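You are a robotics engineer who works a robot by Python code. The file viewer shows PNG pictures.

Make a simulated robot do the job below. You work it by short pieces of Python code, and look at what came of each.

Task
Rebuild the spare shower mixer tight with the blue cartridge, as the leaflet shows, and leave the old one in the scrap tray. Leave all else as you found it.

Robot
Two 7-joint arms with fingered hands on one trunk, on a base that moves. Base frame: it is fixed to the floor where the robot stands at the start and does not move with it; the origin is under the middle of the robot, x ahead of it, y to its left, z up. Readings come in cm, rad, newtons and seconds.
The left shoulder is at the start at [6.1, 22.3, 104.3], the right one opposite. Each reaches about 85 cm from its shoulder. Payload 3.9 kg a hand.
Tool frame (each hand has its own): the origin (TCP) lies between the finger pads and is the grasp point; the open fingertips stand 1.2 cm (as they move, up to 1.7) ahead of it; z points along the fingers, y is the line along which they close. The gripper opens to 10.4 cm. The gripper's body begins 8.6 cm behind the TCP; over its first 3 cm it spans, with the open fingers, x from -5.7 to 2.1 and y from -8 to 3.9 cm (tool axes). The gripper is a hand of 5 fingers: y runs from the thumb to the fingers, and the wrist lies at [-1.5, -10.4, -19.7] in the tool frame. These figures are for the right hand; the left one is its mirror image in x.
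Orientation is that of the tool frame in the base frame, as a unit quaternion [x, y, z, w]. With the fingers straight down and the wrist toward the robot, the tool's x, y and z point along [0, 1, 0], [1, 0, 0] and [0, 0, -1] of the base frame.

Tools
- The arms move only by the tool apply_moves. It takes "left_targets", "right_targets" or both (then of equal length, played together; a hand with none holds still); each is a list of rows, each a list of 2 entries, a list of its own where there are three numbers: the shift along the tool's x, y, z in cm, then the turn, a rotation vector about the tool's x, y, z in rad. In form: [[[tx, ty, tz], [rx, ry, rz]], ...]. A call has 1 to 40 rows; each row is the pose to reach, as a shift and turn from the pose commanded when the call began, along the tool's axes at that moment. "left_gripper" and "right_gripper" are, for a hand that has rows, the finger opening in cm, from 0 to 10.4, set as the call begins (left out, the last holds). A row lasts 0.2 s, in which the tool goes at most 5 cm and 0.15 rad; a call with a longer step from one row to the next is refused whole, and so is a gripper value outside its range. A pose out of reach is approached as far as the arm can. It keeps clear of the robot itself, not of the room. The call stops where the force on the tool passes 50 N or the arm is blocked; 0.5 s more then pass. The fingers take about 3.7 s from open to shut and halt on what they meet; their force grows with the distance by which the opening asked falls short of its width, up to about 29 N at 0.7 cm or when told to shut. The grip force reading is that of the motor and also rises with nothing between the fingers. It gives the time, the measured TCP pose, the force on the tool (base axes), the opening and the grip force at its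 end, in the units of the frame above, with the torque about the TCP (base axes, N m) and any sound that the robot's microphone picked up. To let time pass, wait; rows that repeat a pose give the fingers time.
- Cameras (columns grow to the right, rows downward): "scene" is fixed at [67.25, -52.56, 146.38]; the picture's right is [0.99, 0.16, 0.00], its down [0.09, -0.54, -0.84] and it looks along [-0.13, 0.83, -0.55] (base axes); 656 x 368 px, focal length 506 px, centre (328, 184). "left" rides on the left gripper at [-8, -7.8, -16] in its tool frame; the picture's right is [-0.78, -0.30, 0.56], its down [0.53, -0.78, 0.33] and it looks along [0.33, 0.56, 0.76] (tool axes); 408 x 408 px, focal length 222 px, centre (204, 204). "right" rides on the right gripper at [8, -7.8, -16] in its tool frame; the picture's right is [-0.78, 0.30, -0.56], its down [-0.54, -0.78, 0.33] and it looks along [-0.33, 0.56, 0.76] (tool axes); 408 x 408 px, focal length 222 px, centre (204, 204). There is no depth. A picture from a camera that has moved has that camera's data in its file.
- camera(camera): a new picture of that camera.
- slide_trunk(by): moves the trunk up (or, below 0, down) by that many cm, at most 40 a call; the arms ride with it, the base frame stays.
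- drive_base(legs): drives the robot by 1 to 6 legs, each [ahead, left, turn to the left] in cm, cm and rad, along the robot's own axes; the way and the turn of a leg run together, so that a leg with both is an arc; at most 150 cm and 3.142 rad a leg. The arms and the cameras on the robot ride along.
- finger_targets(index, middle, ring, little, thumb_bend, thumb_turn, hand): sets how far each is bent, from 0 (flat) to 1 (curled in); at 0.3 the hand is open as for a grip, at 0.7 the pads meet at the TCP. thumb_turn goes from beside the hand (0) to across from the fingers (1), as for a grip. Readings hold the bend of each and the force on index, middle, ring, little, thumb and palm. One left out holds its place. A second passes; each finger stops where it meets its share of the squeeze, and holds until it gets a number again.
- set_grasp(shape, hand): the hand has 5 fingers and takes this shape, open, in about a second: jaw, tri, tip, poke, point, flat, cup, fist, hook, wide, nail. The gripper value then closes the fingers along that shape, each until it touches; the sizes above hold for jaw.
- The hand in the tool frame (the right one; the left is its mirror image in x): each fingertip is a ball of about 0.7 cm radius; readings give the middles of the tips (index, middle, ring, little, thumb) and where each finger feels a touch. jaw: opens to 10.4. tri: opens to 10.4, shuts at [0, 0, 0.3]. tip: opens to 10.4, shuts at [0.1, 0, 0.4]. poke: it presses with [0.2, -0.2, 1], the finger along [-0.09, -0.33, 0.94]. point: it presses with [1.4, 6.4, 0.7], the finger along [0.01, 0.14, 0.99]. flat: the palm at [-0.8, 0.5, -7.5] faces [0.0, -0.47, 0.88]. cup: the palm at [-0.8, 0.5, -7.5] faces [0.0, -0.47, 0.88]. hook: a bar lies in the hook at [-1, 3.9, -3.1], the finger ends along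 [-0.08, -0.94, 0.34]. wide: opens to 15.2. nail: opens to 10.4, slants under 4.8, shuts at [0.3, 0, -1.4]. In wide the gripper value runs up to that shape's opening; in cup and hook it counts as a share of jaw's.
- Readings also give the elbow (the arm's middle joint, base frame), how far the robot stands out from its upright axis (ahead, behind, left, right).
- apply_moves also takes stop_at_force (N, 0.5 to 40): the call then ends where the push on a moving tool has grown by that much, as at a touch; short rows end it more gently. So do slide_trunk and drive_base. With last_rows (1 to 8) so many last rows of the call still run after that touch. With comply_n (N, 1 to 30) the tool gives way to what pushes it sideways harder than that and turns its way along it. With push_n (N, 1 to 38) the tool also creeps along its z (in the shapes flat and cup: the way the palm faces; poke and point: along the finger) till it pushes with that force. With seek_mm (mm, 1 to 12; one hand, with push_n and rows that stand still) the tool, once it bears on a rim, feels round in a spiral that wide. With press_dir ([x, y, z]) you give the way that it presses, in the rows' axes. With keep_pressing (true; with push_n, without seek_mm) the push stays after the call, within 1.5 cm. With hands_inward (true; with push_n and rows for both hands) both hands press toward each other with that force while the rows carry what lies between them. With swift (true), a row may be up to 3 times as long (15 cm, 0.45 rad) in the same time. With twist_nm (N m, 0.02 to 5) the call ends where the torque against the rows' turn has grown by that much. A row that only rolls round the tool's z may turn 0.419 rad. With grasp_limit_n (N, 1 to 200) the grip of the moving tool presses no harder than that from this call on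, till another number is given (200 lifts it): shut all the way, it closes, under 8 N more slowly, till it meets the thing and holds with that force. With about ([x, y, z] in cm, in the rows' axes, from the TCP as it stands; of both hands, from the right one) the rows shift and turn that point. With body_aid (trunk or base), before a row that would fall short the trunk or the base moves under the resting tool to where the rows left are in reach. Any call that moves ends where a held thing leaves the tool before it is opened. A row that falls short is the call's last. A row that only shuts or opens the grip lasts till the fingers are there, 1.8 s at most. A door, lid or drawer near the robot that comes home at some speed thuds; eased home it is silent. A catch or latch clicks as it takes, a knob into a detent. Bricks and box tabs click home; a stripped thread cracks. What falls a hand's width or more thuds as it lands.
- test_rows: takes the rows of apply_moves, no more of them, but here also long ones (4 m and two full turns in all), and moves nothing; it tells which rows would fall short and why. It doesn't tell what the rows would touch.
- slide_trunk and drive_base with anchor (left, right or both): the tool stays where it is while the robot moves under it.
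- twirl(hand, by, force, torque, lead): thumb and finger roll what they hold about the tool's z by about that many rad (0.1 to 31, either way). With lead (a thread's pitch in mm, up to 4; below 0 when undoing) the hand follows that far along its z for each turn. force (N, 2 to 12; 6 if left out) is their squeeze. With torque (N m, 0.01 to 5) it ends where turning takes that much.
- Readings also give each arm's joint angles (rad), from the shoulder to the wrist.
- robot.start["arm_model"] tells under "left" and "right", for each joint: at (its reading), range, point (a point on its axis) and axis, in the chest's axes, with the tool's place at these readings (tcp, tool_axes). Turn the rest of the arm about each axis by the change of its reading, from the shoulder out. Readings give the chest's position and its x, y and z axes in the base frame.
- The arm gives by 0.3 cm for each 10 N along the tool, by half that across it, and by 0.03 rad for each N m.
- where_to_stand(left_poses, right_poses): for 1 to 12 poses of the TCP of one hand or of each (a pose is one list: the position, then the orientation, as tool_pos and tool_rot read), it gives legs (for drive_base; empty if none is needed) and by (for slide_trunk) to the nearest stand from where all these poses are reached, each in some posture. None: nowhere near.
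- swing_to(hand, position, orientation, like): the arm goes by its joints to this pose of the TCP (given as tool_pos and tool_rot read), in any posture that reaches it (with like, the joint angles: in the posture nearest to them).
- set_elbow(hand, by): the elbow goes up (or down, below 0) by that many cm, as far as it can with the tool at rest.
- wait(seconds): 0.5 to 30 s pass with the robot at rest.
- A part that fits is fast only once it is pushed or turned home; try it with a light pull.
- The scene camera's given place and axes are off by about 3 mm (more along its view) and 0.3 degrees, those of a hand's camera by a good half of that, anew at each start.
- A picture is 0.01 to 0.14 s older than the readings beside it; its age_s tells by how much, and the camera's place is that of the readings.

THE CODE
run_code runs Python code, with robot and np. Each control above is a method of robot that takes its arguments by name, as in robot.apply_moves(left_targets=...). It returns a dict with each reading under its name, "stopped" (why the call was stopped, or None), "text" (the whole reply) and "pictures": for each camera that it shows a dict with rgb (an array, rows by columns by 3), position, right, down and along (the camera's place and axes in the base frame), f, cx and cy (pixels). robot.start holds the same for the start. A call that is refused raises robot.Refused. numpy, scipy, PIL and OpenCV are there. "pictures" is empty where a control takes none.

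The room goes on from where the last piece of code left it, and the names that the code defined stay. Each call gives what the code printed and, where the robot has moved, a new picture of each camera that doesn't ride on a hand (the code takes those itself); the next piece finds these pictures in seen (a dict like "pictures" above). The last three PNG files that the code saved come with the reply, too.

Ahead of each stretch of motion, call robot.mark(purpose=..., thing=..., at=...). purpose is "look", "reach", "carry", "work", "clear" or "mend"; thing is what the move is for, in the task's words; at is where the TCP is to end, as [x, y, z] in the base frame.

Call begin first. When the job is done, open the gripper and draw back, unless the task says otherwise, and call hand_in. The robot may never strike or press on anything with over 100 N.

Request:
begin()

```text
The code runs in /workdir/runs/start0.
t: 0.0
left_tool_pos: [46.93, 31.65, 111.18]
left_tool_rot: [0.707, 0.707, -0.001, 0.001]
left_wrist_force: [-1.1, 0.0, 0.8]
left_torque: [-0.01, 0.03, 0.0]
left_width: 10.36
left_grip_force: 0.1
left_shape: jaw
left_bend: [0.3, 0.3, 0.3, 0.3, 0.3, 0.97]
left_finger forces: [0.0, 0.0, 0.0, 0.1, 0.1, 0.0]
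left_fingertips: [[-0.54, 5.82, 0.28], [1.09, 5.92, 0.43], [2.89, 5.99, 0.05], [4.27, 5.7, -1.9], [0.01, -5.85, 0.21]]
left_joint angles: [1.826, 0.967, -0.698, 1.826, 1.342, -2.011, 0.668]
left_elbow: [25.47, 48.84, 107.25]
right_tool_pos: [42.86, -8.4, 115.02]
right_tool_rot: [0.707, 0.707, -0.001, -0.001]
right_wrist_force: [-0.4, 0.3, -0.2]
right_torque: [-0.01, -0.01, -0.02]
right_width: 10.37
right_grip_force: 0.0
right_shape: jaw
right_bend: [0.3, 0.3, 0.3, 0.3, 0.3, 0.97]
right_finger forces: [0.1, 0.0, 0.0, 0.0, 0.0, 0.1]
right_fingertips: [[0.69, 5.78, 0.23], [-1.12, 5.93, 0.42], [-2.79, 5.85, 0.0], [-4.37, 5.75, -1.88], [-0.02, -5.86, 0.18]]
right_joint angles: [2.424, 0.543, -1.335, 1.813, 1.658, -1.808, 1.283]
right_elbow: [28.36, -37.61, 122.76]
trunk travel left (down, up): [-16.8, 22.3]
robot x, y, heading: [-0.26, -0.22, -0.001]
stands out: [54.5, 42.6, 56.6, 44.2]
chest position: [2.3, 0.13, 104.98]
chest axes: [[0.9839, -0.0002, -0.1785], [0.0, 1.0, -0.001], [0.1785, 0.001, 0.9839]]
at 0 s; pictures: scene
```

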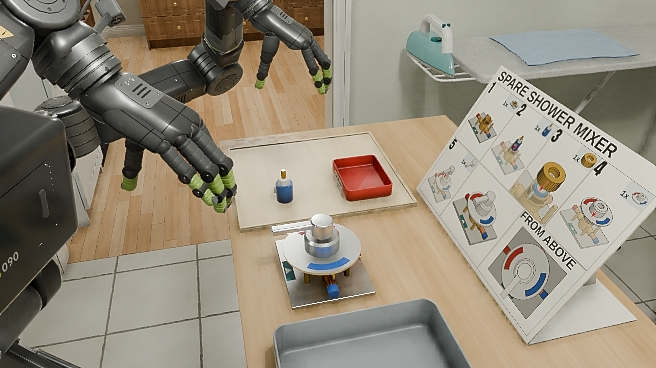

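```python
from PIL import Image
import os
print(os.getcwd())
def save(p,name,scale=1,box=None):
    im=Image.fromarray(p['rgb'] if isinstance(p,dict) else p)
    if box: im=im.crop(box)
    if scale!=1: im=im.resize((int(im.width*scale),int(im.height*scale)),Image.LANCZOS)
    im.save(name)
def cam(n):
    r=robot.camera(camera=n); return r['pictures'][n]
s=cam('scene'); l=cam('left'); r=cam('right')
for p in (s,l,r): print({k:v for k,v in p.items() if k!='rgb'})
save(s,'s.png',4,(410,50,656,350)); save(l,'l.png',2); save(r,'r.png',2)
print(robot.start.keys()); print(robot.start['arm_model'])
```

```text
/workdir/runs/start0
{'position': array([ 67.25, -52.56, 146.38]), 'right': array([0.9875, 0.1579, 0.    ]), 'down': array([ 0.0867, -0.542 , -0.8359]), 'along': array([-0.132 ,  0.8254, -0.5489]), 'f': 505.5, 'cx': 328.0, 'cy': 184.0, 'age_s': 0.078}
{'position': array([ 39.08,  23.61, 127.14]), 'right': array([-0.2953, -0.7782, -0.5542]), 'down': array([-0.7782,  0.5324, -0.333 ]), 'along': array([ 0.5542,  0.3331, -0.7629]), 'f': 222.3, 'cx': 204.0, 'cy': 204.0, 'age_s': 0.045}
{'position': array([ 35.1 ,  -0.33, 130.98]), 'right': array([ 0.296 , -0.7756,  0.5575]), 'down': array([-0.7778, -0.5345, -0.3307]), 'along': array([ 0.5545, -0.3358, -0.7615]), 'f': 222.3, 'cx': 204.0, 'cy': 204.0, 'age_s': 0.025}
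dict_keys(['stopped', 'text', 't', 'left_tool_pos', 'left_tool_rot', 'left_wrist_force', 'left_torque', 'left_width', 'left_grip_force', 'left_shape', 'left_bend', 'left_finger forces', 'left_fingertips', 'left_joint angles', 'left_elbow', 'right_tool_pos', 'right_tool_rot', 'right_wrist_force', 'right_torque', 'right_width', 'right_grip_force', 'right_shape', 'right_bend', 'right_finger forces', 'right_fingertips', 'right_joint angles', 'right_elbow', 'trunk travel left (down, up)', 'robot x, y, heading', 'stands out', 'chest position', 'chest axes', 'pictures', 'arm_model'])
{'left': {'at': [1.82544, 0.96744, -0.69726, 1.82631, 1.34233, -2.01097, 0.66846], 'range': [[-1.15192, 2.96706], [-0.40143, 2.56563], [-2.56563, 2.56563], [0.03491, 2.51327], [-2.86234, 2.86234], [-2.00713, 2.00713], [-3.00197, 3.00197]], 'point': [[3.81, 15.25, 0.05], [3.81, 22.2, 0.06], [9.21, 30.3, 1.48], [22.42, 48.45, 6.55], [25.27, 44.42, 15.11], [28.73, 32.88, 31.78], [32.77, 32.88, 28.05]], 'axis': [[0.0002, -1.0, -0.001], [-0.2536, -0.001, 0.9673], [-0.5488, -0.8234, -0.1447], [0.7735, -0.4344, -0.4615], [-0.1682, 0.5614, -0.8103], [-0.42, -0.7844, -0.4563], [-0.7351, -0.0008, 0.678]], 'slides': [False, False, False, False, False, False, False], 'tcp': [42.54, 31.4, 14.24], 'tool_axes': [[-0.0002, 1.0, 0.0009], [0.9838, 0.0001, 0.1791], [0.1791, 0.0009, -0.9838]]}, 'right': {'at': [2.42479, 0.54297, -1.335, 1.81305, 1.65771, -1.80799, 1.28352], 'range': [[-1.15192, 2.96706], [-0.40143, 2.56563], [-2.56563, 2.56563], [0.03491, 2.51327], [-2.86234, 2.86234], [-2.00713, 2.00713], [-3.00197, 3.00197]], 'point': [[3.82, -15.45, 0.02], [3.82, -22.41, 0.02], [9.34, -27.49, 6.37], [22.52, -37.69, 22.24], [23.82, -29.28, 27.26], [24.1, -10.12, 34.72], [28.14, -10.11, 31.0]], 'axis': [[0.0002, -1.0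, -0.001], [0.755, 0.0008, -0.6558], [0.5615, -0.5173, 0.6459], [-0.8132, -0.2007, 0.5463], [0.0138, 0.9318, 0.3628], [0.6502, -0.284, 0.7047], [0.7351, 0.0009, -0.6779]], 'slides': [False, False, False, False, False, False, False], 'tcp': [37.91, -8.59, 17.19], 'tool_axes': [[-0.0002, 1.0, 0.0011], [0.9838, 0.0, 0.1791], [0.1791, 0.0011, -0.9838]]}}
at 0 s; pictures: s.png, l.png, r.png
```

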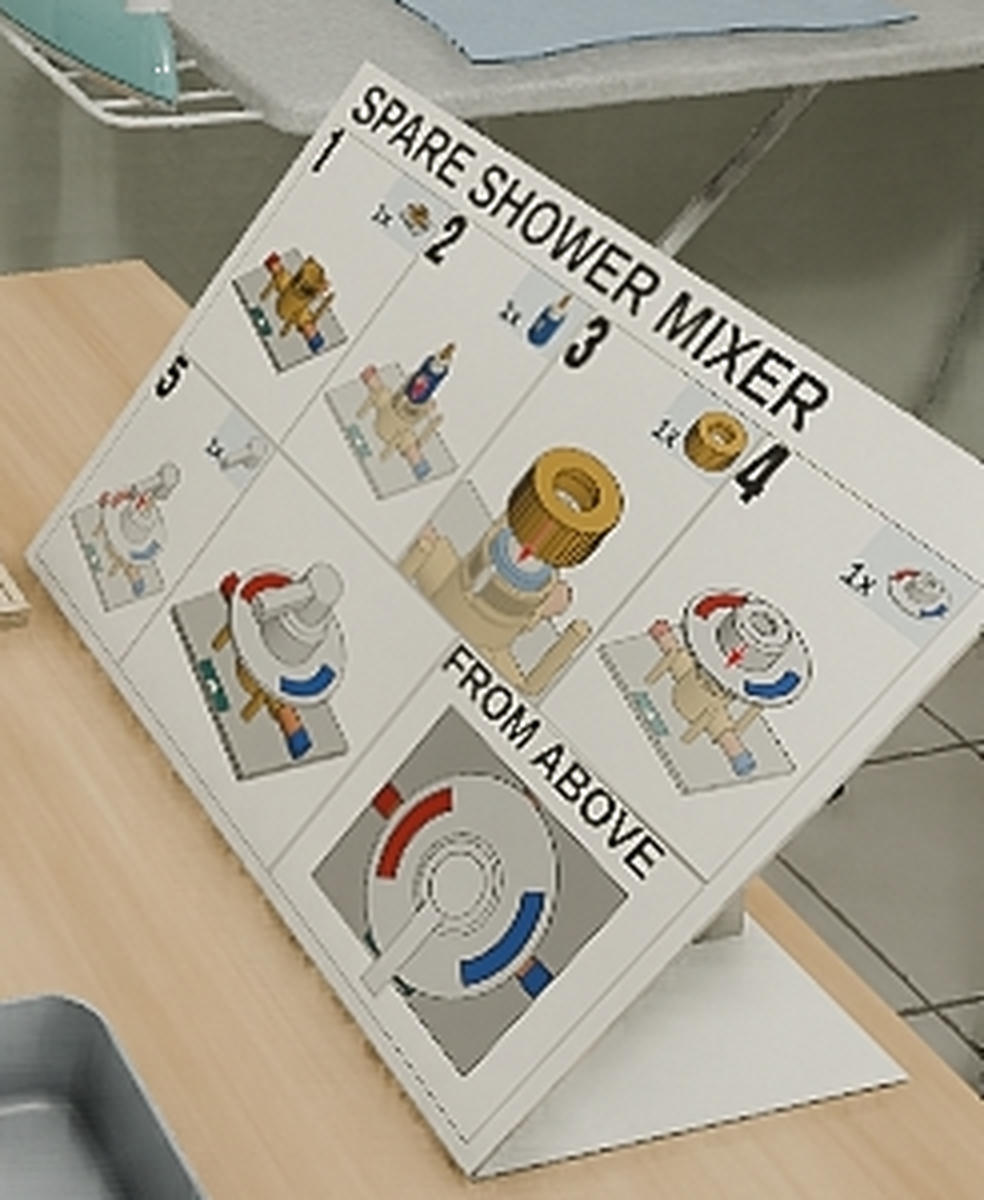

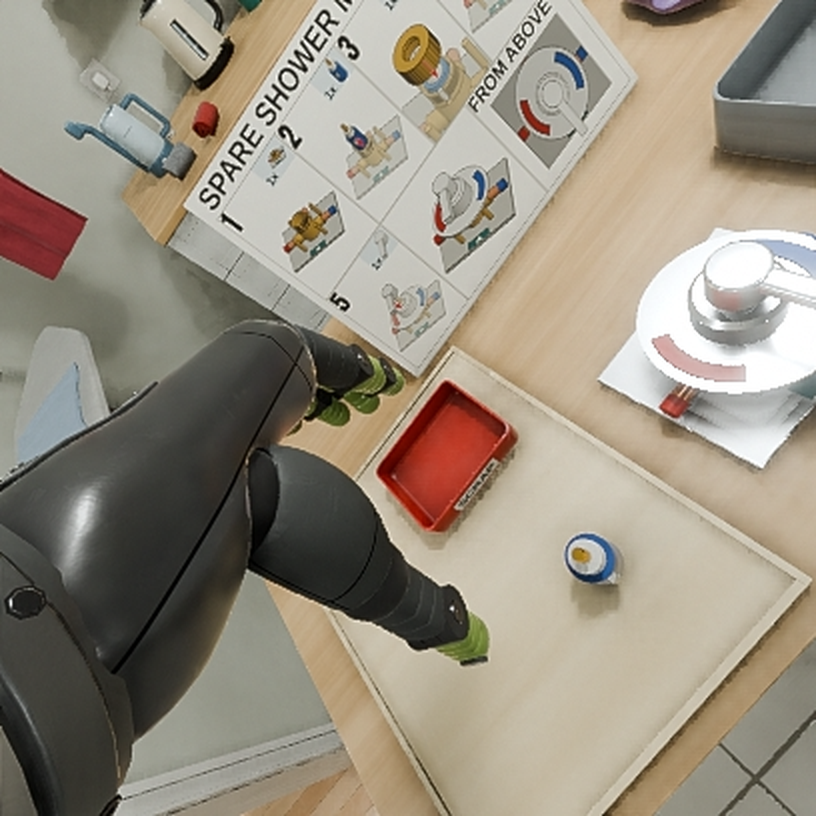

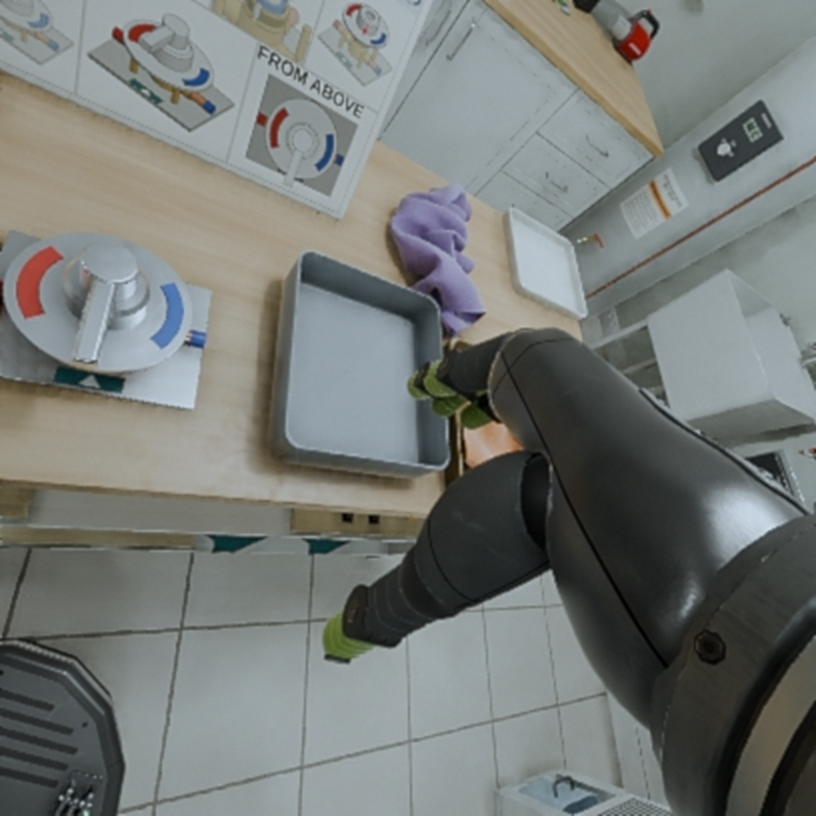

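```python
def camavg(n,k=6):
    ps=[cam(n) for _ in range(k)]
    p=dict(ps[0]); p['rgb']=np.mean([q['rgb'].astype(float) for q in ps],0).round().astype(np.uint8); return p
s0=camavg('scene'); l0=camavg('left'); r0=camavg('right')
from PIL import ImageDraw
def zoom(p,box,scale,name=None,grid=10):
    im=Image.fromarray(p['rgb']).crop(box); im=im.resize((im.width*scale,im.height*scale),Image.BICUBIC)
    d=ImageDraw.Draw(im)
    if grid:
        for x in range((box[0]//grid+1)*grid,box[2],grid):
            X=(x-box[0])*scale; d.line([X,0,X,8],fill=(255,0,255)); d.text((X+2,8),str(x),fill=(255,0,255))
        for y in range((box[1]//grid+1)*grid,box[3],grid):
            Y=(y-box[1])*scale; d.line([0,Y,8,Y],fill=(255,0,255)); d.text((10,Y-4),str(y),fill=(255,0,255))
    if name: im.save(name)
    return im
zoom(s0,(260,160,400,315),7,'a.png'); zoom(l0,(270,100,408,310),5,'b.png'); zoom(r0,(0,100,120,220),8,'c.png')
```

```text
at 0 s; pictures: a.png, b.png, c.png
```

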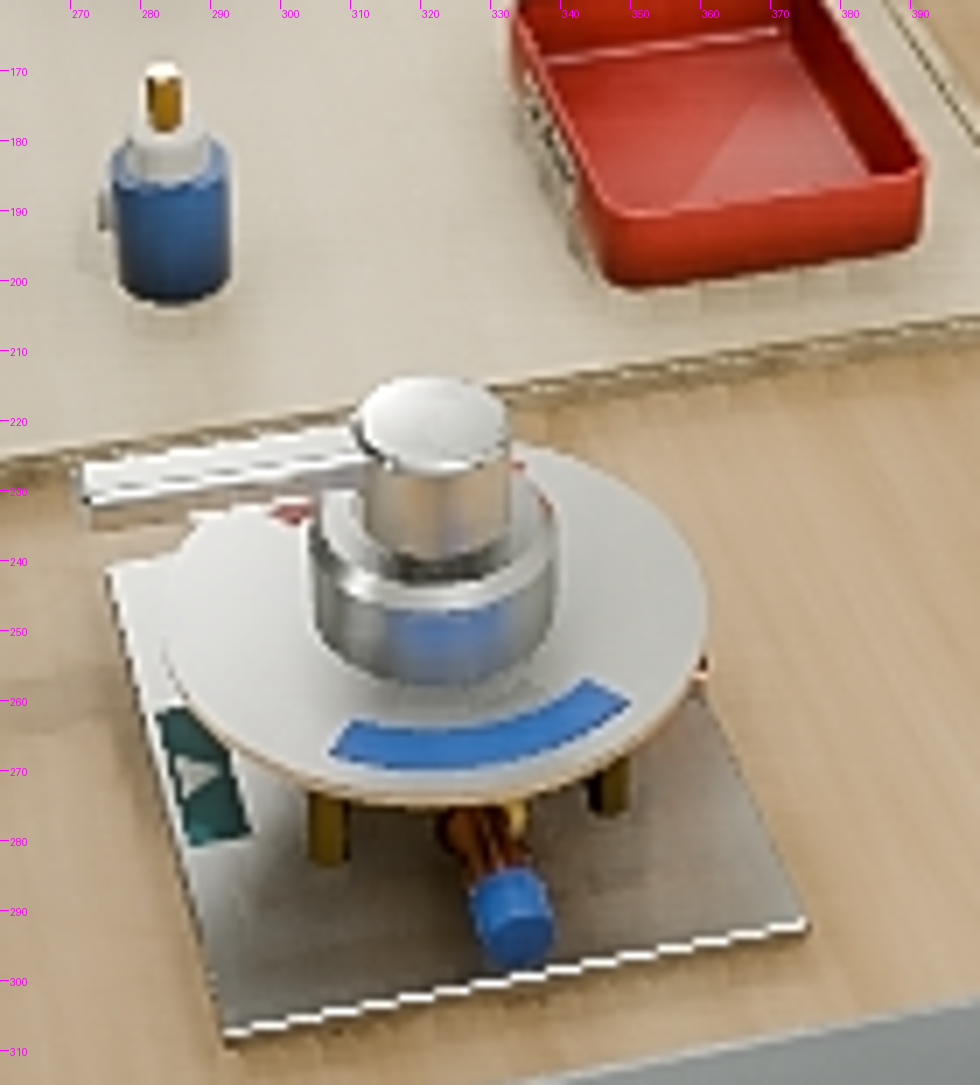

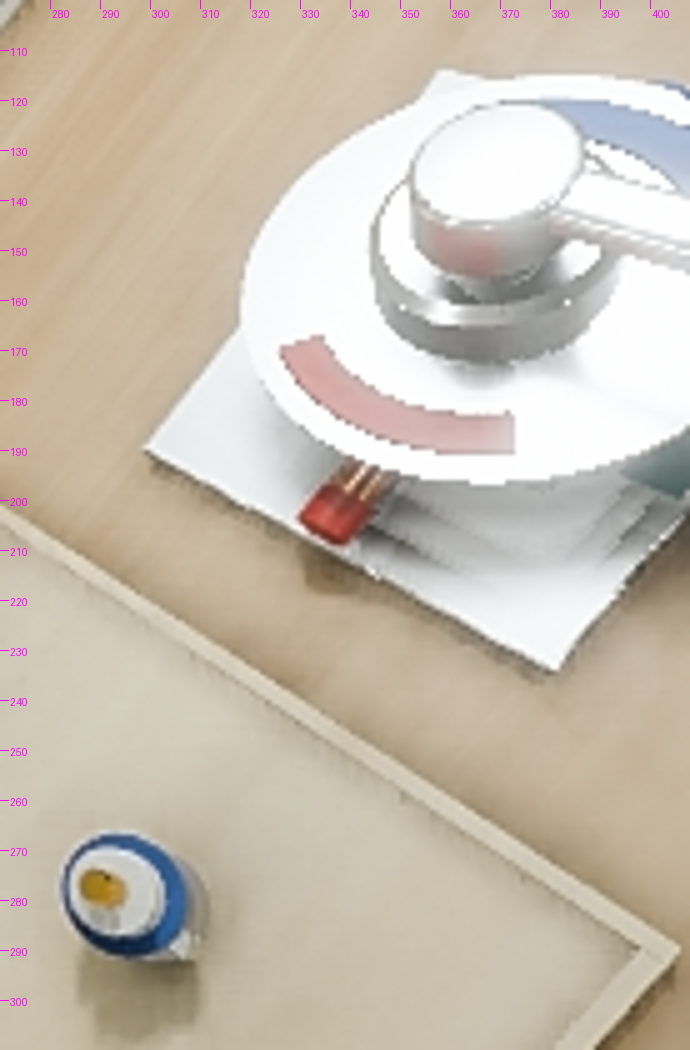

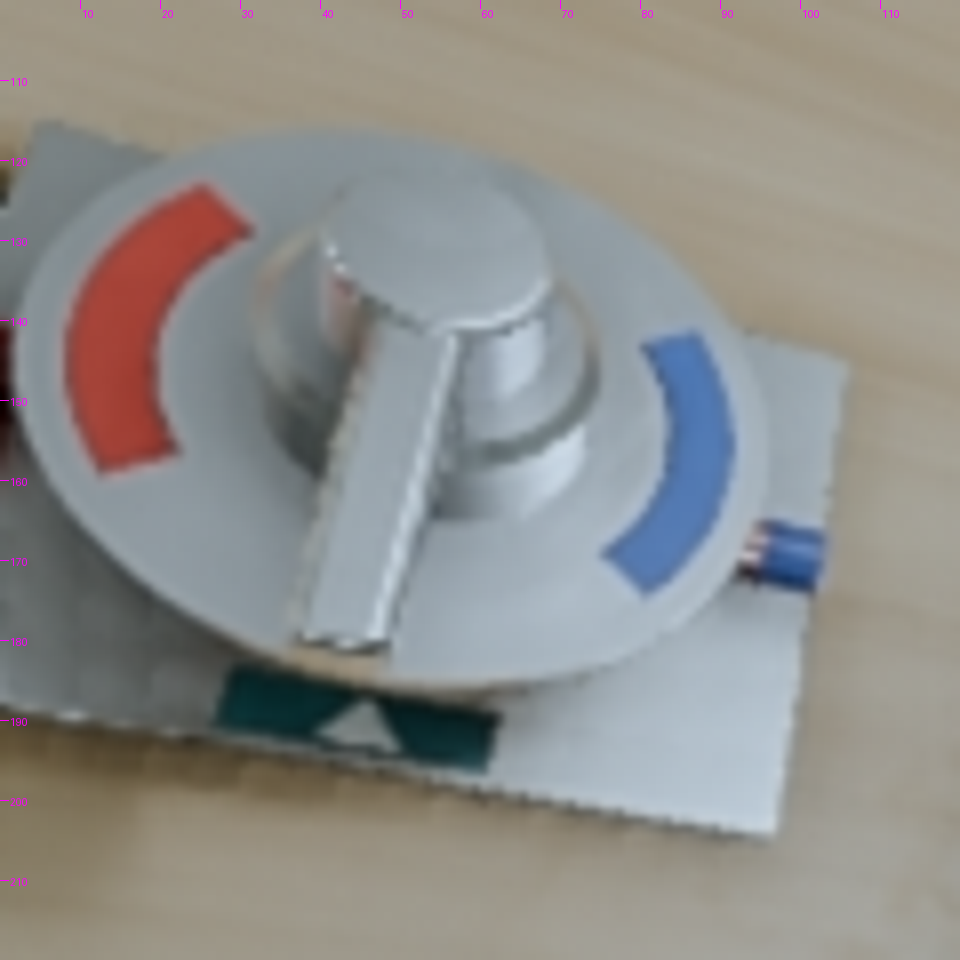

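```python
import cv2
from scipy.spatial.transform import Rotation as Rot
def ray(p,u,v):
    d=p['along']+p['right']*(u-p['cx'])/p['f']+p['down']*(v-p['cy'])/p['f']
    return np.array(p['position'],float),d/np.linalg.norm(d)
def tri(*obs):
    A=np.zeros((3,3));b=np.zeros(3)
    R=[ray(*o) for o in obs]
    for o,d in R:
        M=np.eye(3)-np.outer(d,d);A+=M;b+=M@o
    X=np.linalg.solve(A,b)
    return X.round(2),[round(float(np.linalg.norm(np.cross(X-o,d))),2) for o,d in R]
def onz(p,u,v,z):
    o,d=ray(p,u,v); return (o+d*(z-o[2])/d[2]).round(2)
def proj(p,X):
    X=np.asarray(X,float)-p['position']; z=X@p['along']
    return np.stack([p['cx']+p['f']*(X@p['right'])/z,p['cy']+p['f']*(X@p['down'])/z],-1)
S=lambda x,y:(s0,260+x/7,160+y/7)
L=lambda x,y:(l0,270+x/5,100+y/5)
Rr=lambda x,y:(r0,x/8,100+y/8)
print('knob top',tri(S(433,424),L(497,163),Rr(437,248)))
print('plate near-right',tri(S(224,1033),Rr(777,833)))
print('plate far-right',tri(S(807,923),Rr(850,364),L(440,71)))
print('plate near-left',tri(S(107,570),L(557,668)))
print('plate far-left',tri(L(144,448),Rr(40,120)))
print('lever end top',tri(S(84,481),Rr(345,637)))
print('cart top',tri(S(164,70),L(97,885)))
print('blue corners',tri(S(330,752),Rr(646,596)),tri(S(630,703),Rr(694,331)),tri(S(348,720),Rr(602,554)),tri(S(588,680),Rr(641,346)))
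print('red corners',tri(L(280,347),Rr(205,182)),tri(L(322,336),Rr(253,232)),tri(L(514,452),Rr(102,474)),tri(L(514,412),Rr(181,453)))
# leaflet
src=np.float32([[410+366/4,50+62/4],[656+8,50+490/4],[410+472/4,50+1172/4],[410+26/4,50+552/4]])
print(tri((s0,410+366/4,50+62/4),(l0,185/2,205/2)),tri((s0,410+26/4,50+552/4),(l0,416/2,376/2)),tri((s0,410+472/4,50+1172/4),(l0,636/2,79/2),(r0,340/2,217/2)))
```

```text
knob top (array([55.84, 11.74, 96.4 ]), [0.12, 0.12, 0.18])
plate near-right (array([52.86,  1.3 , 86.78]), [0.09, 0.09])
plate far-right (array([65.5 ,  6.78, 86.73]), [0.06, 0.14, 0.08])
plate near-left (array([46.21, 16.65, 86.68]), [0.18, 0.18])
plate far-left (array([58.87, 22.24, 86.54]), [0.08, 0.08])
lever end top (array([48.34,  8.52, 96.2 ]), [0.14, 0.14])
cart top (array([44.94, 30.12, 93.71]), [0.16, 0.16])
blue corners (array([54.41,  6.16, 90.99]), [0.1, 0.1]) (array([60.95,  9.07, 90.82]), [0.09, 0.09]) (array([54.66,  7.32, 91.02]), [0.04, 0.04]) (array([59.86,  9.68, 90.81]), [0.13, 0.13])
red corners (array([57.22, 17.34, 91.1 ]), [0.07, 0.07]) (array([56.92, 16.19, 90.89]), [0.05, 0.05]) (array([50.72, 14.61, 91.02]), [0.08, 0.08]) (array([51.74, 13.94, 91.18]), [0.01, 0.01])
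(array([ 85.27,  44.56, 112.47]), [0.13, 0.13]) (array([71.75, 38.77, 86.64]), [0.04, 0.04]) (array([88.38,  0.39, 86.58]), [0.09, 0.17, 0.11])
at 0 s; pictures: none, as the robot has not moved
```

```python
TL=np.array([85.27,44.56,112.47]);BL=np.array([71.75,38.77,86.64]);BR=np.array([88.38,0.39,86.58])
def rect(p,O,U,V,W,H):
    a,b=np.meshgrid((np.arange(W)+.5)/W,(np.arange(H)+.5)/H)
    X=O+a[...,None]*U+b[...,None]*V
    uv=proj(p,X).astype(np.float32)-0.5
    return cv2.remap(p['rgb'],uv[...,0],uv[...,1],cv2.INTER_LANCZOS4)
for p,n in((s0,'a.png'),(l0,'b.png'),(r0,'c.png')):
    save(rect(p,TL,BR-BL,BL-TL,1400,1000),n)
```

```text
at 0 s; pictures: a.png, b.png, c.png
```

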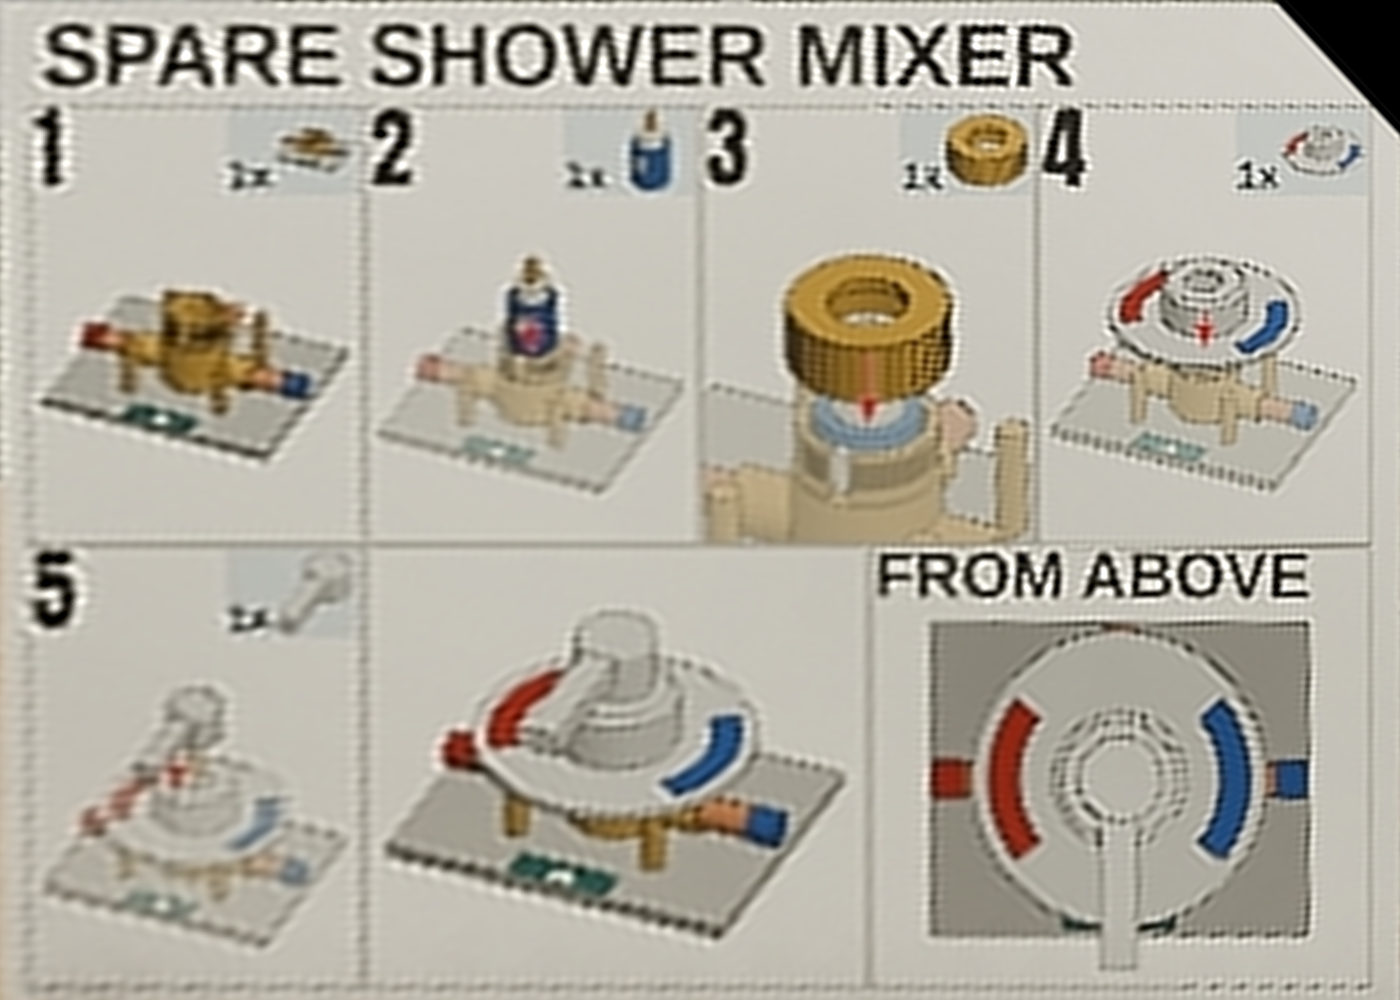

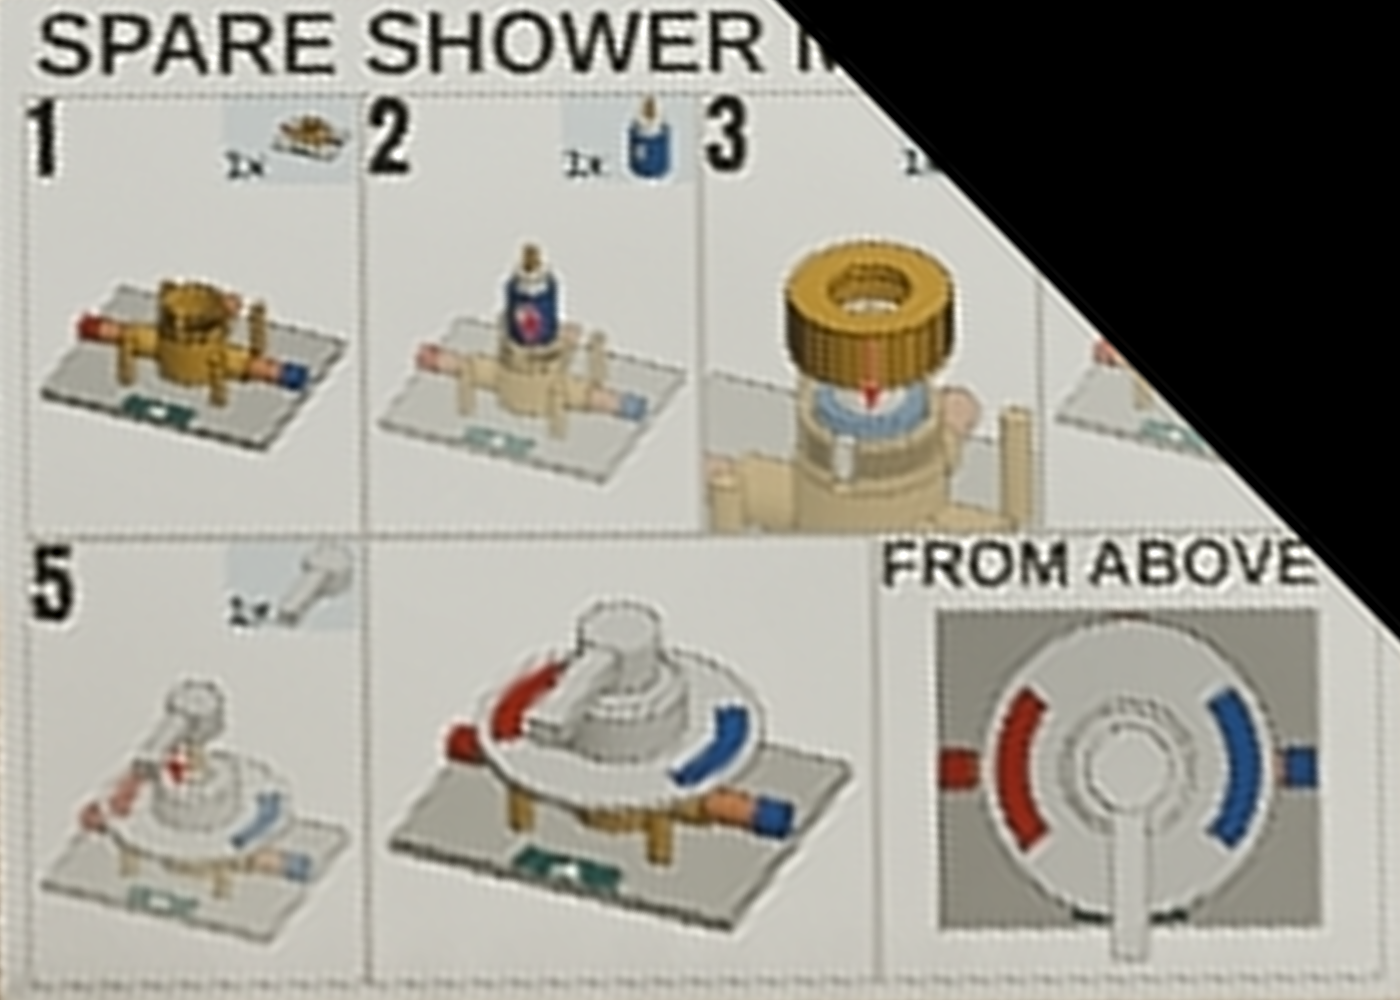

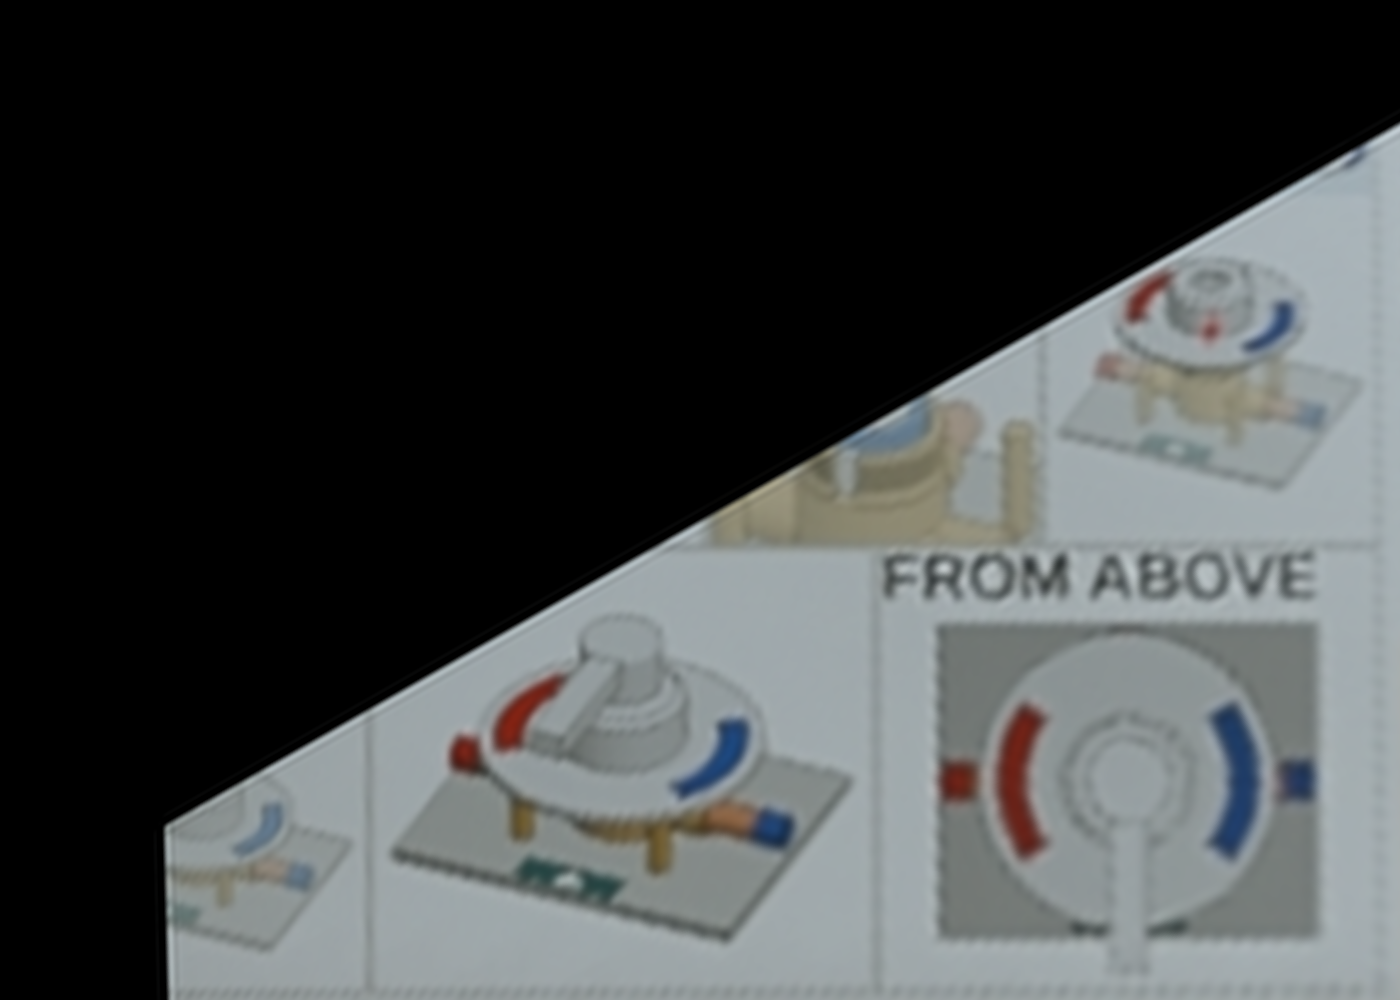

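```python
def topdown(p,z,x0,x1,y0,y1,ppc=12,grid=5):
    W=int((y1-y0)*ppc);H=int((x1-x0)*ppc)
    im=Image.fromarray(rect(p,np.array([x1,y1,z],float),np.array([0,y0-y1,0.]),np.array([x0-x1,0,0.]),W,H))
    d=ImageDraw.Draw(im)
    if grid:
        for x in np.arange(np.ceil(x0/grid)*grid,x1,grid):
            d.text((2,(x1-x)*ppc-5),'%g'%x,fill=(255,0,255))
            for y in np.arange(np.ceil(y0/grid)*grid,y1,grid):
                X=(y1-y)*ppc;Y=(x1-x)*ppc
                d.line([X-3,Y,X+3,Y],fill=(255,0,255));d.line([X,Y-3,X,Y+3],fill=(255,0,255))
        for y in np.arange(np.ceil(y0/grid)*grid,y1,grid): d.text(((y1-y)*ppc-5,2),'%g'%y,fill=(255,0,255))
    return im
topdown(s0,86.7,20,95,-25,65).save('a.png'); topdown(l0,86.7,20,95,-25,65).save('b.png'); topdown(r0,86.7,20,95,-45,45).save('c.png')
```

```text
at 0 s; pictures: a.png, b.png, c.png
```

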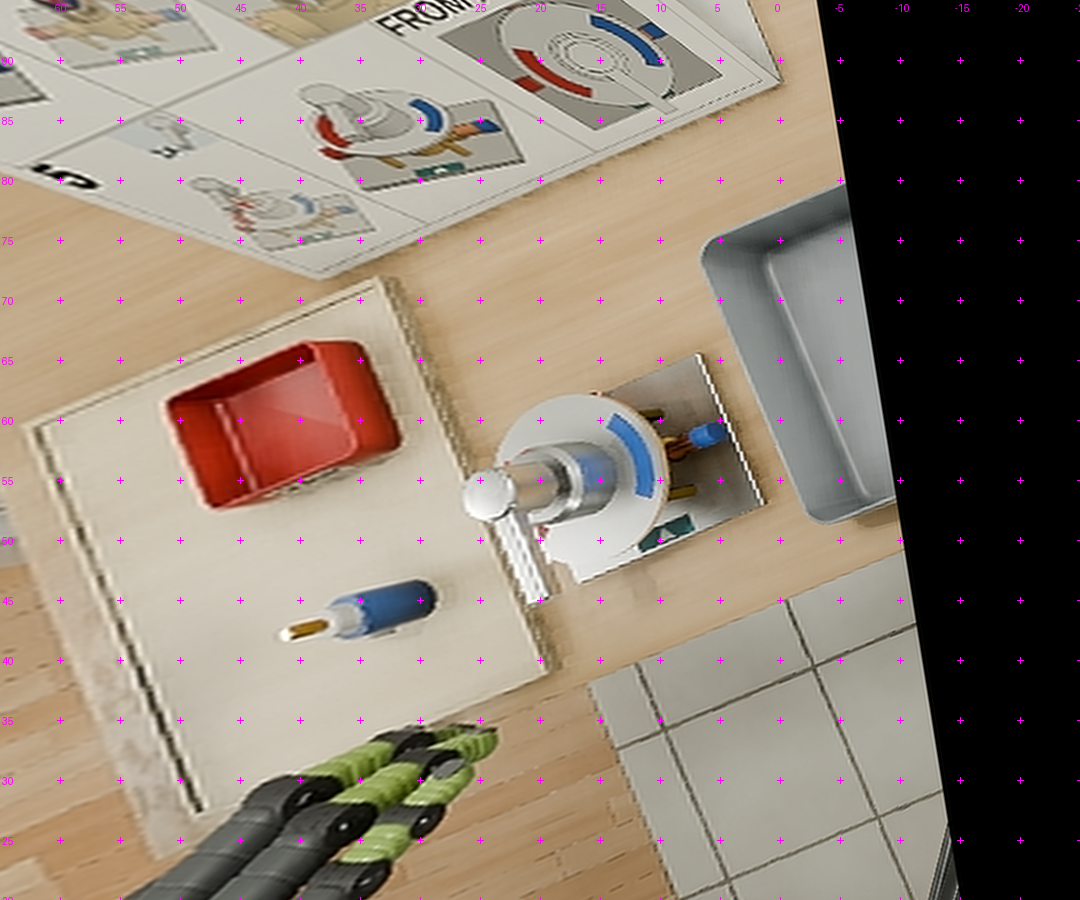

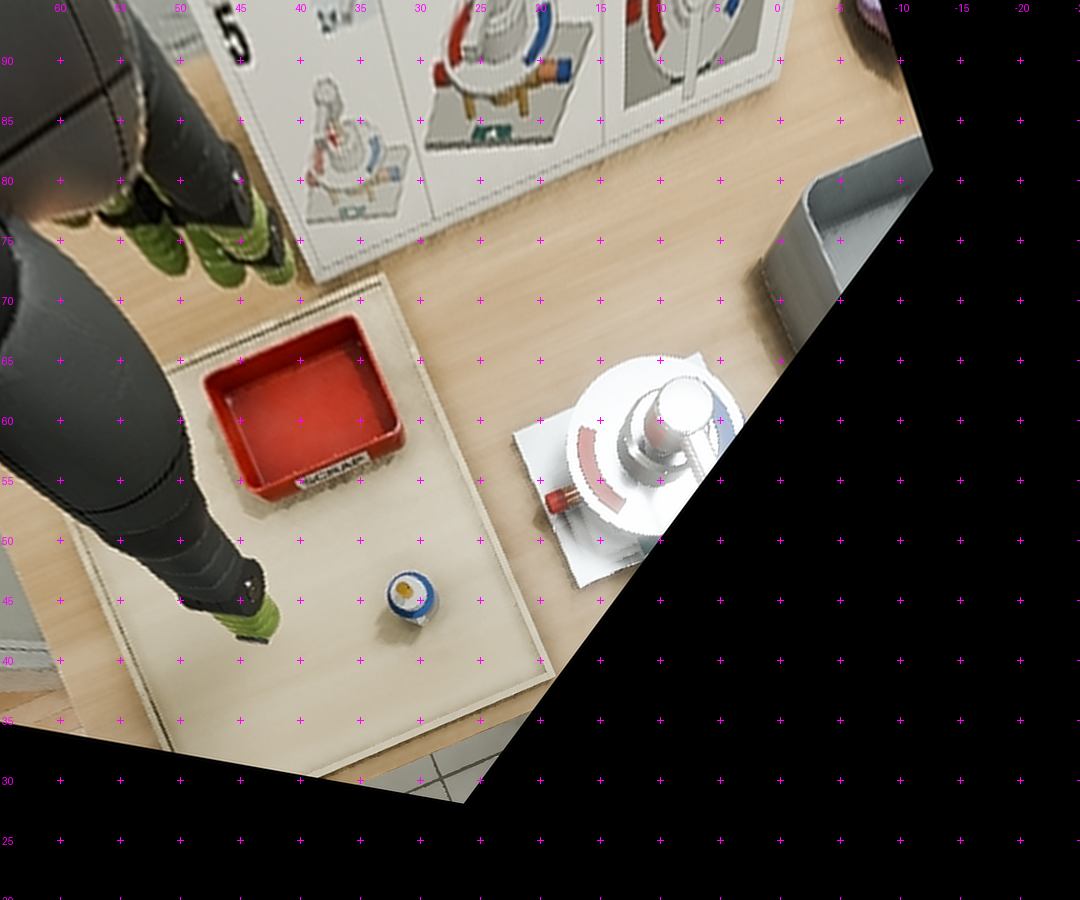

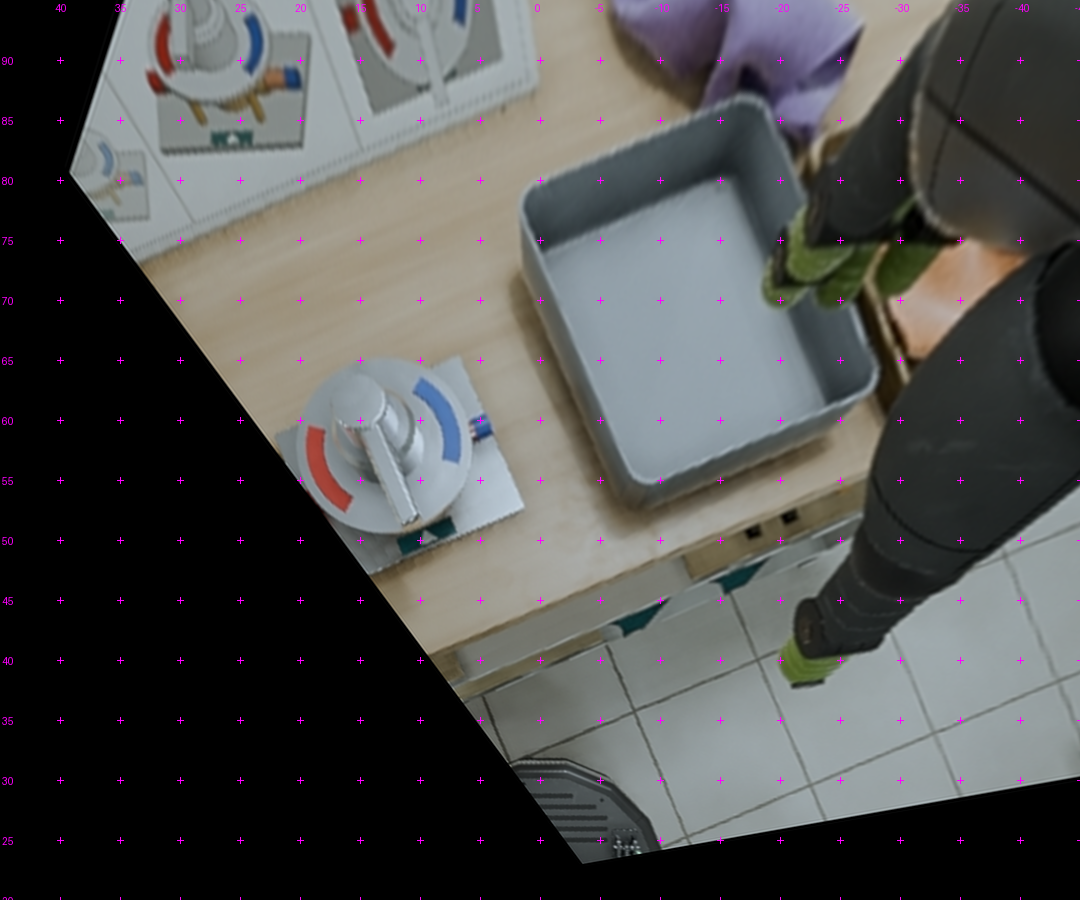

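```python
def circ(c,r,z,n=72):
    t=np.linspace(0,2*np.pi,n+1); return np.stack([c[0]+r*np.cos(t),c[1]+r*np.sin(t),np.full_like(t,z)],1)
def over(p,box,scale,curves,name=None,col=(0,255,0)):
    im=zoom(p,box,scale); d=ImageDraw.Draw(im)
    for C in curves:
        uv=(proj(p,np.atleast_2d(C))-np.array(box[:2]))*scale
        if len(uv)==1: d.ellipse([uv[0,0]-3,uv[0,1]-3,uv[0,0]+3,uv[0,1]+3],outline=(255,0,0))
        else: d.line([tuple(q) for q in uv],fill=col,width=1)
    if name: im.save(name)
    return im
AX=np.array([55.85,11.72]); CB=np.array([44.94,30.12])
cur=[circ(AX,1.8,96.35),circ(AX,1.8,93.9),circ(AX,2.95,92.9),circ(AX,2.95,90.95),circ(AX,6.5,90.95),circ(CB,1.7,86.9),circ(CB,1.7,90.9),circ(CB,1.1,91.9),circ(CB,.5,93.7)]
over(s0,(260,160,400,315),7,cur,'a.png'); over(l0,(270,100,408,310),5,cur,'b.png'); over(r0,(0,100,120,220),8,cur,'c.png')
def Rdown(psi_deg):
    a=np.radians(psi_deg); return Rot.from_matrix(np.array([[-np.sin(a),np.cos(a),0],[np.cos(a),np.sin(a),0],[0,0,-1]]).T)
cmd={h:(np.array(robot.start[h+'_tool_pos'],float),Rot.from_quat(robot.start[h+'_tool_rot'])) for h in('left','right')}
def rel(h,P,R):
    p0,R0=cmd[h]
    return [list(map(float,R0.inv().apply(np.asarray(P,float)-p0))),list(map(float,(R0.inv()*R).as_rotvec()))]
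for h,psis in(('right',(-30,0,30,60,90,113,140,170)),('left',(90,60,23,0,-35,-67,-100,-130))):
    for psi in psis:
        r=robot.test_rows(**{h+'_targets':[rel(h,[*AX,103],Rdown(psi)),rel(h,[*AX,92.5],Rdown(psi))]})
        print(h,psi,r['text'][:300])
```

```text
right -30 every row is in reach
right fingertips at the last pose, as now bent (base frame): [[61.1, 9.3, 92.3], [60.4, 7.7, 92.2], [59.5, 6.3, 92.6], [58.6, 5.1, 94.5], [50.7, 14.6, 92.4]]
right 0 every row is in reach
right fingertips at the last pose, as now bent (base frame): [[61.6, 12.2, 92.3], [61.7, 10.5, 92.2], [61.7, 8.8, 92.6], [61.5, 7.3, 94.5], [49.9, 11.6, 92.4]]
right 30 every row is in reach
right fingertips at the last pose, as now bent (base frame): [[60.5, 15.1, 92.3], [61.5, 13.6, 92.2], [62.3, 12.2, 92.6], [62.9, 10.8, 94.5], [50.7, 8.7, 92.4]]
right 60 every row is in reach
right fingertips at the last pose, as now bent (base frame): [[58.2, 17.0, 92.3], [59.7, 16.2, 92.2], [61.2, 15.3, 92.6], [62.4, 14.4, 94.5], [52.8, 6.5, 92.4]]
right 90 every row is in reach
right fingertips at the last pose, as now bent (base frame): [[55.2, 17.4, 92.3], [56.9, 17.5, 92.2], [58.6, 17.5, 92.6], [60.1, 17.3, 94.5], [55.8, 5.7, 92.4]]
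right 113 every row is in reach
right fingertips at the last pose, as now bent (base frame): [[53.0, 16.7, 92.3], [54.5, 17.5, 92.2], [56.1, 18.2, 92.6], [57.5, 18.6, 94.5], [58.1, 6.2, 92.4]]
right 140 right hand would fall short: row 1, 2 (row 1: the arm is stretched; short by 3.3 cm and 0.297 rad; no clear posture reaches the last pose from here; it does with the base 10.0 cm ahead and 0.0 to the left; it does with the tool turned by [0.401, -0.332, 0.0] rad about the base axes; with body_aid th
right 170 right hand would fall short: row 1, 2 (row 1: joint 6 at its end (1 is at the shoulder); short by 5.9 cm and 0.663 rad; no clear posture reaches the last pose from here; it does with the base 20.0 cm ahead and 0.0 to the left; with body_aid the robot looks for a place from which the rows are in reac
left 90 every row is in reach
left fingertips at the last pose, as now bent (base frame): [[56.3, 17.4, 92.3], [54.6, 17.5, 92.2], [52.9, 17.6, 92.6], [51.4, 17.3, 94.5], [55.7, 5.7, 92.3]]
left 60 every row is in reach
left fingertips at the last pose, as now bent (base frame): [[59.1, 16.3, 92.3], [57.7, 17.3, 92.2], [56.3, 18.2, 92.6], [54.8, 18.7, 94.5], [52.7, 6.5, 92.3]]
left 23 every row is in reach
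left fingertips at the last pose, as now bent (base frame): [[61.3, 13.3, 92.3], [60.7, 14.9, 92.2], [60.1, 16.5, 92.6], [59.3, 17.8, 94.5], [50.3, 9.3, 92.4]]
left 0 every row is in reach
left fingertips at the last pose, as now bent (base frame): [[61.5, 11.0, 92.3], [61.6, 12.7, 92.2], [61.7, 14.4, 92.6], [61.4, 15.9, 94.5], [49.8, 11.6, 92.4]]
left -35 every row is in reach
left fingertips at the last pose, as now bent (base frame): [[60.1, 7.8, 92.2], [61.2, 9.1, 92.2], [62.2, 10.5, 92.6], [62.8, 11.9, 94.5], [50.9, 15.0, 92.4]]
left -67 every row is in reach
left fingertips at the last pose, as now bent (base frame): [[57.4, 6.1, 92.2], [59.0, 6.6, 92.1], [60.6, 7.2, 92.5], [61.9, 8.1, 94.4], [53.4, 17.1, 92.4]]
left -100 every row is in reach
left fingertips at the last pose, as now bent (base frame): [[54.1, 6.0, 92.2], [55.7, 5.6, 92.1], [57.4, 5.2, 92.5], [58.9, 5.3, 94.4], [56.7, 17.4, 92.4]]
left -130 every row is in reach
left fingertips at the last pose, as now bent (base frame): [[51.5, 7.6, 92.2], [52.7, 6.4, 92.1], [54.0, 5.2, 92.5], [55.3, 4.5, 94.4], [59.5, 16.1, 92.4]]
at 0 s; pictures: scene, a.png, b.png, c.png
```

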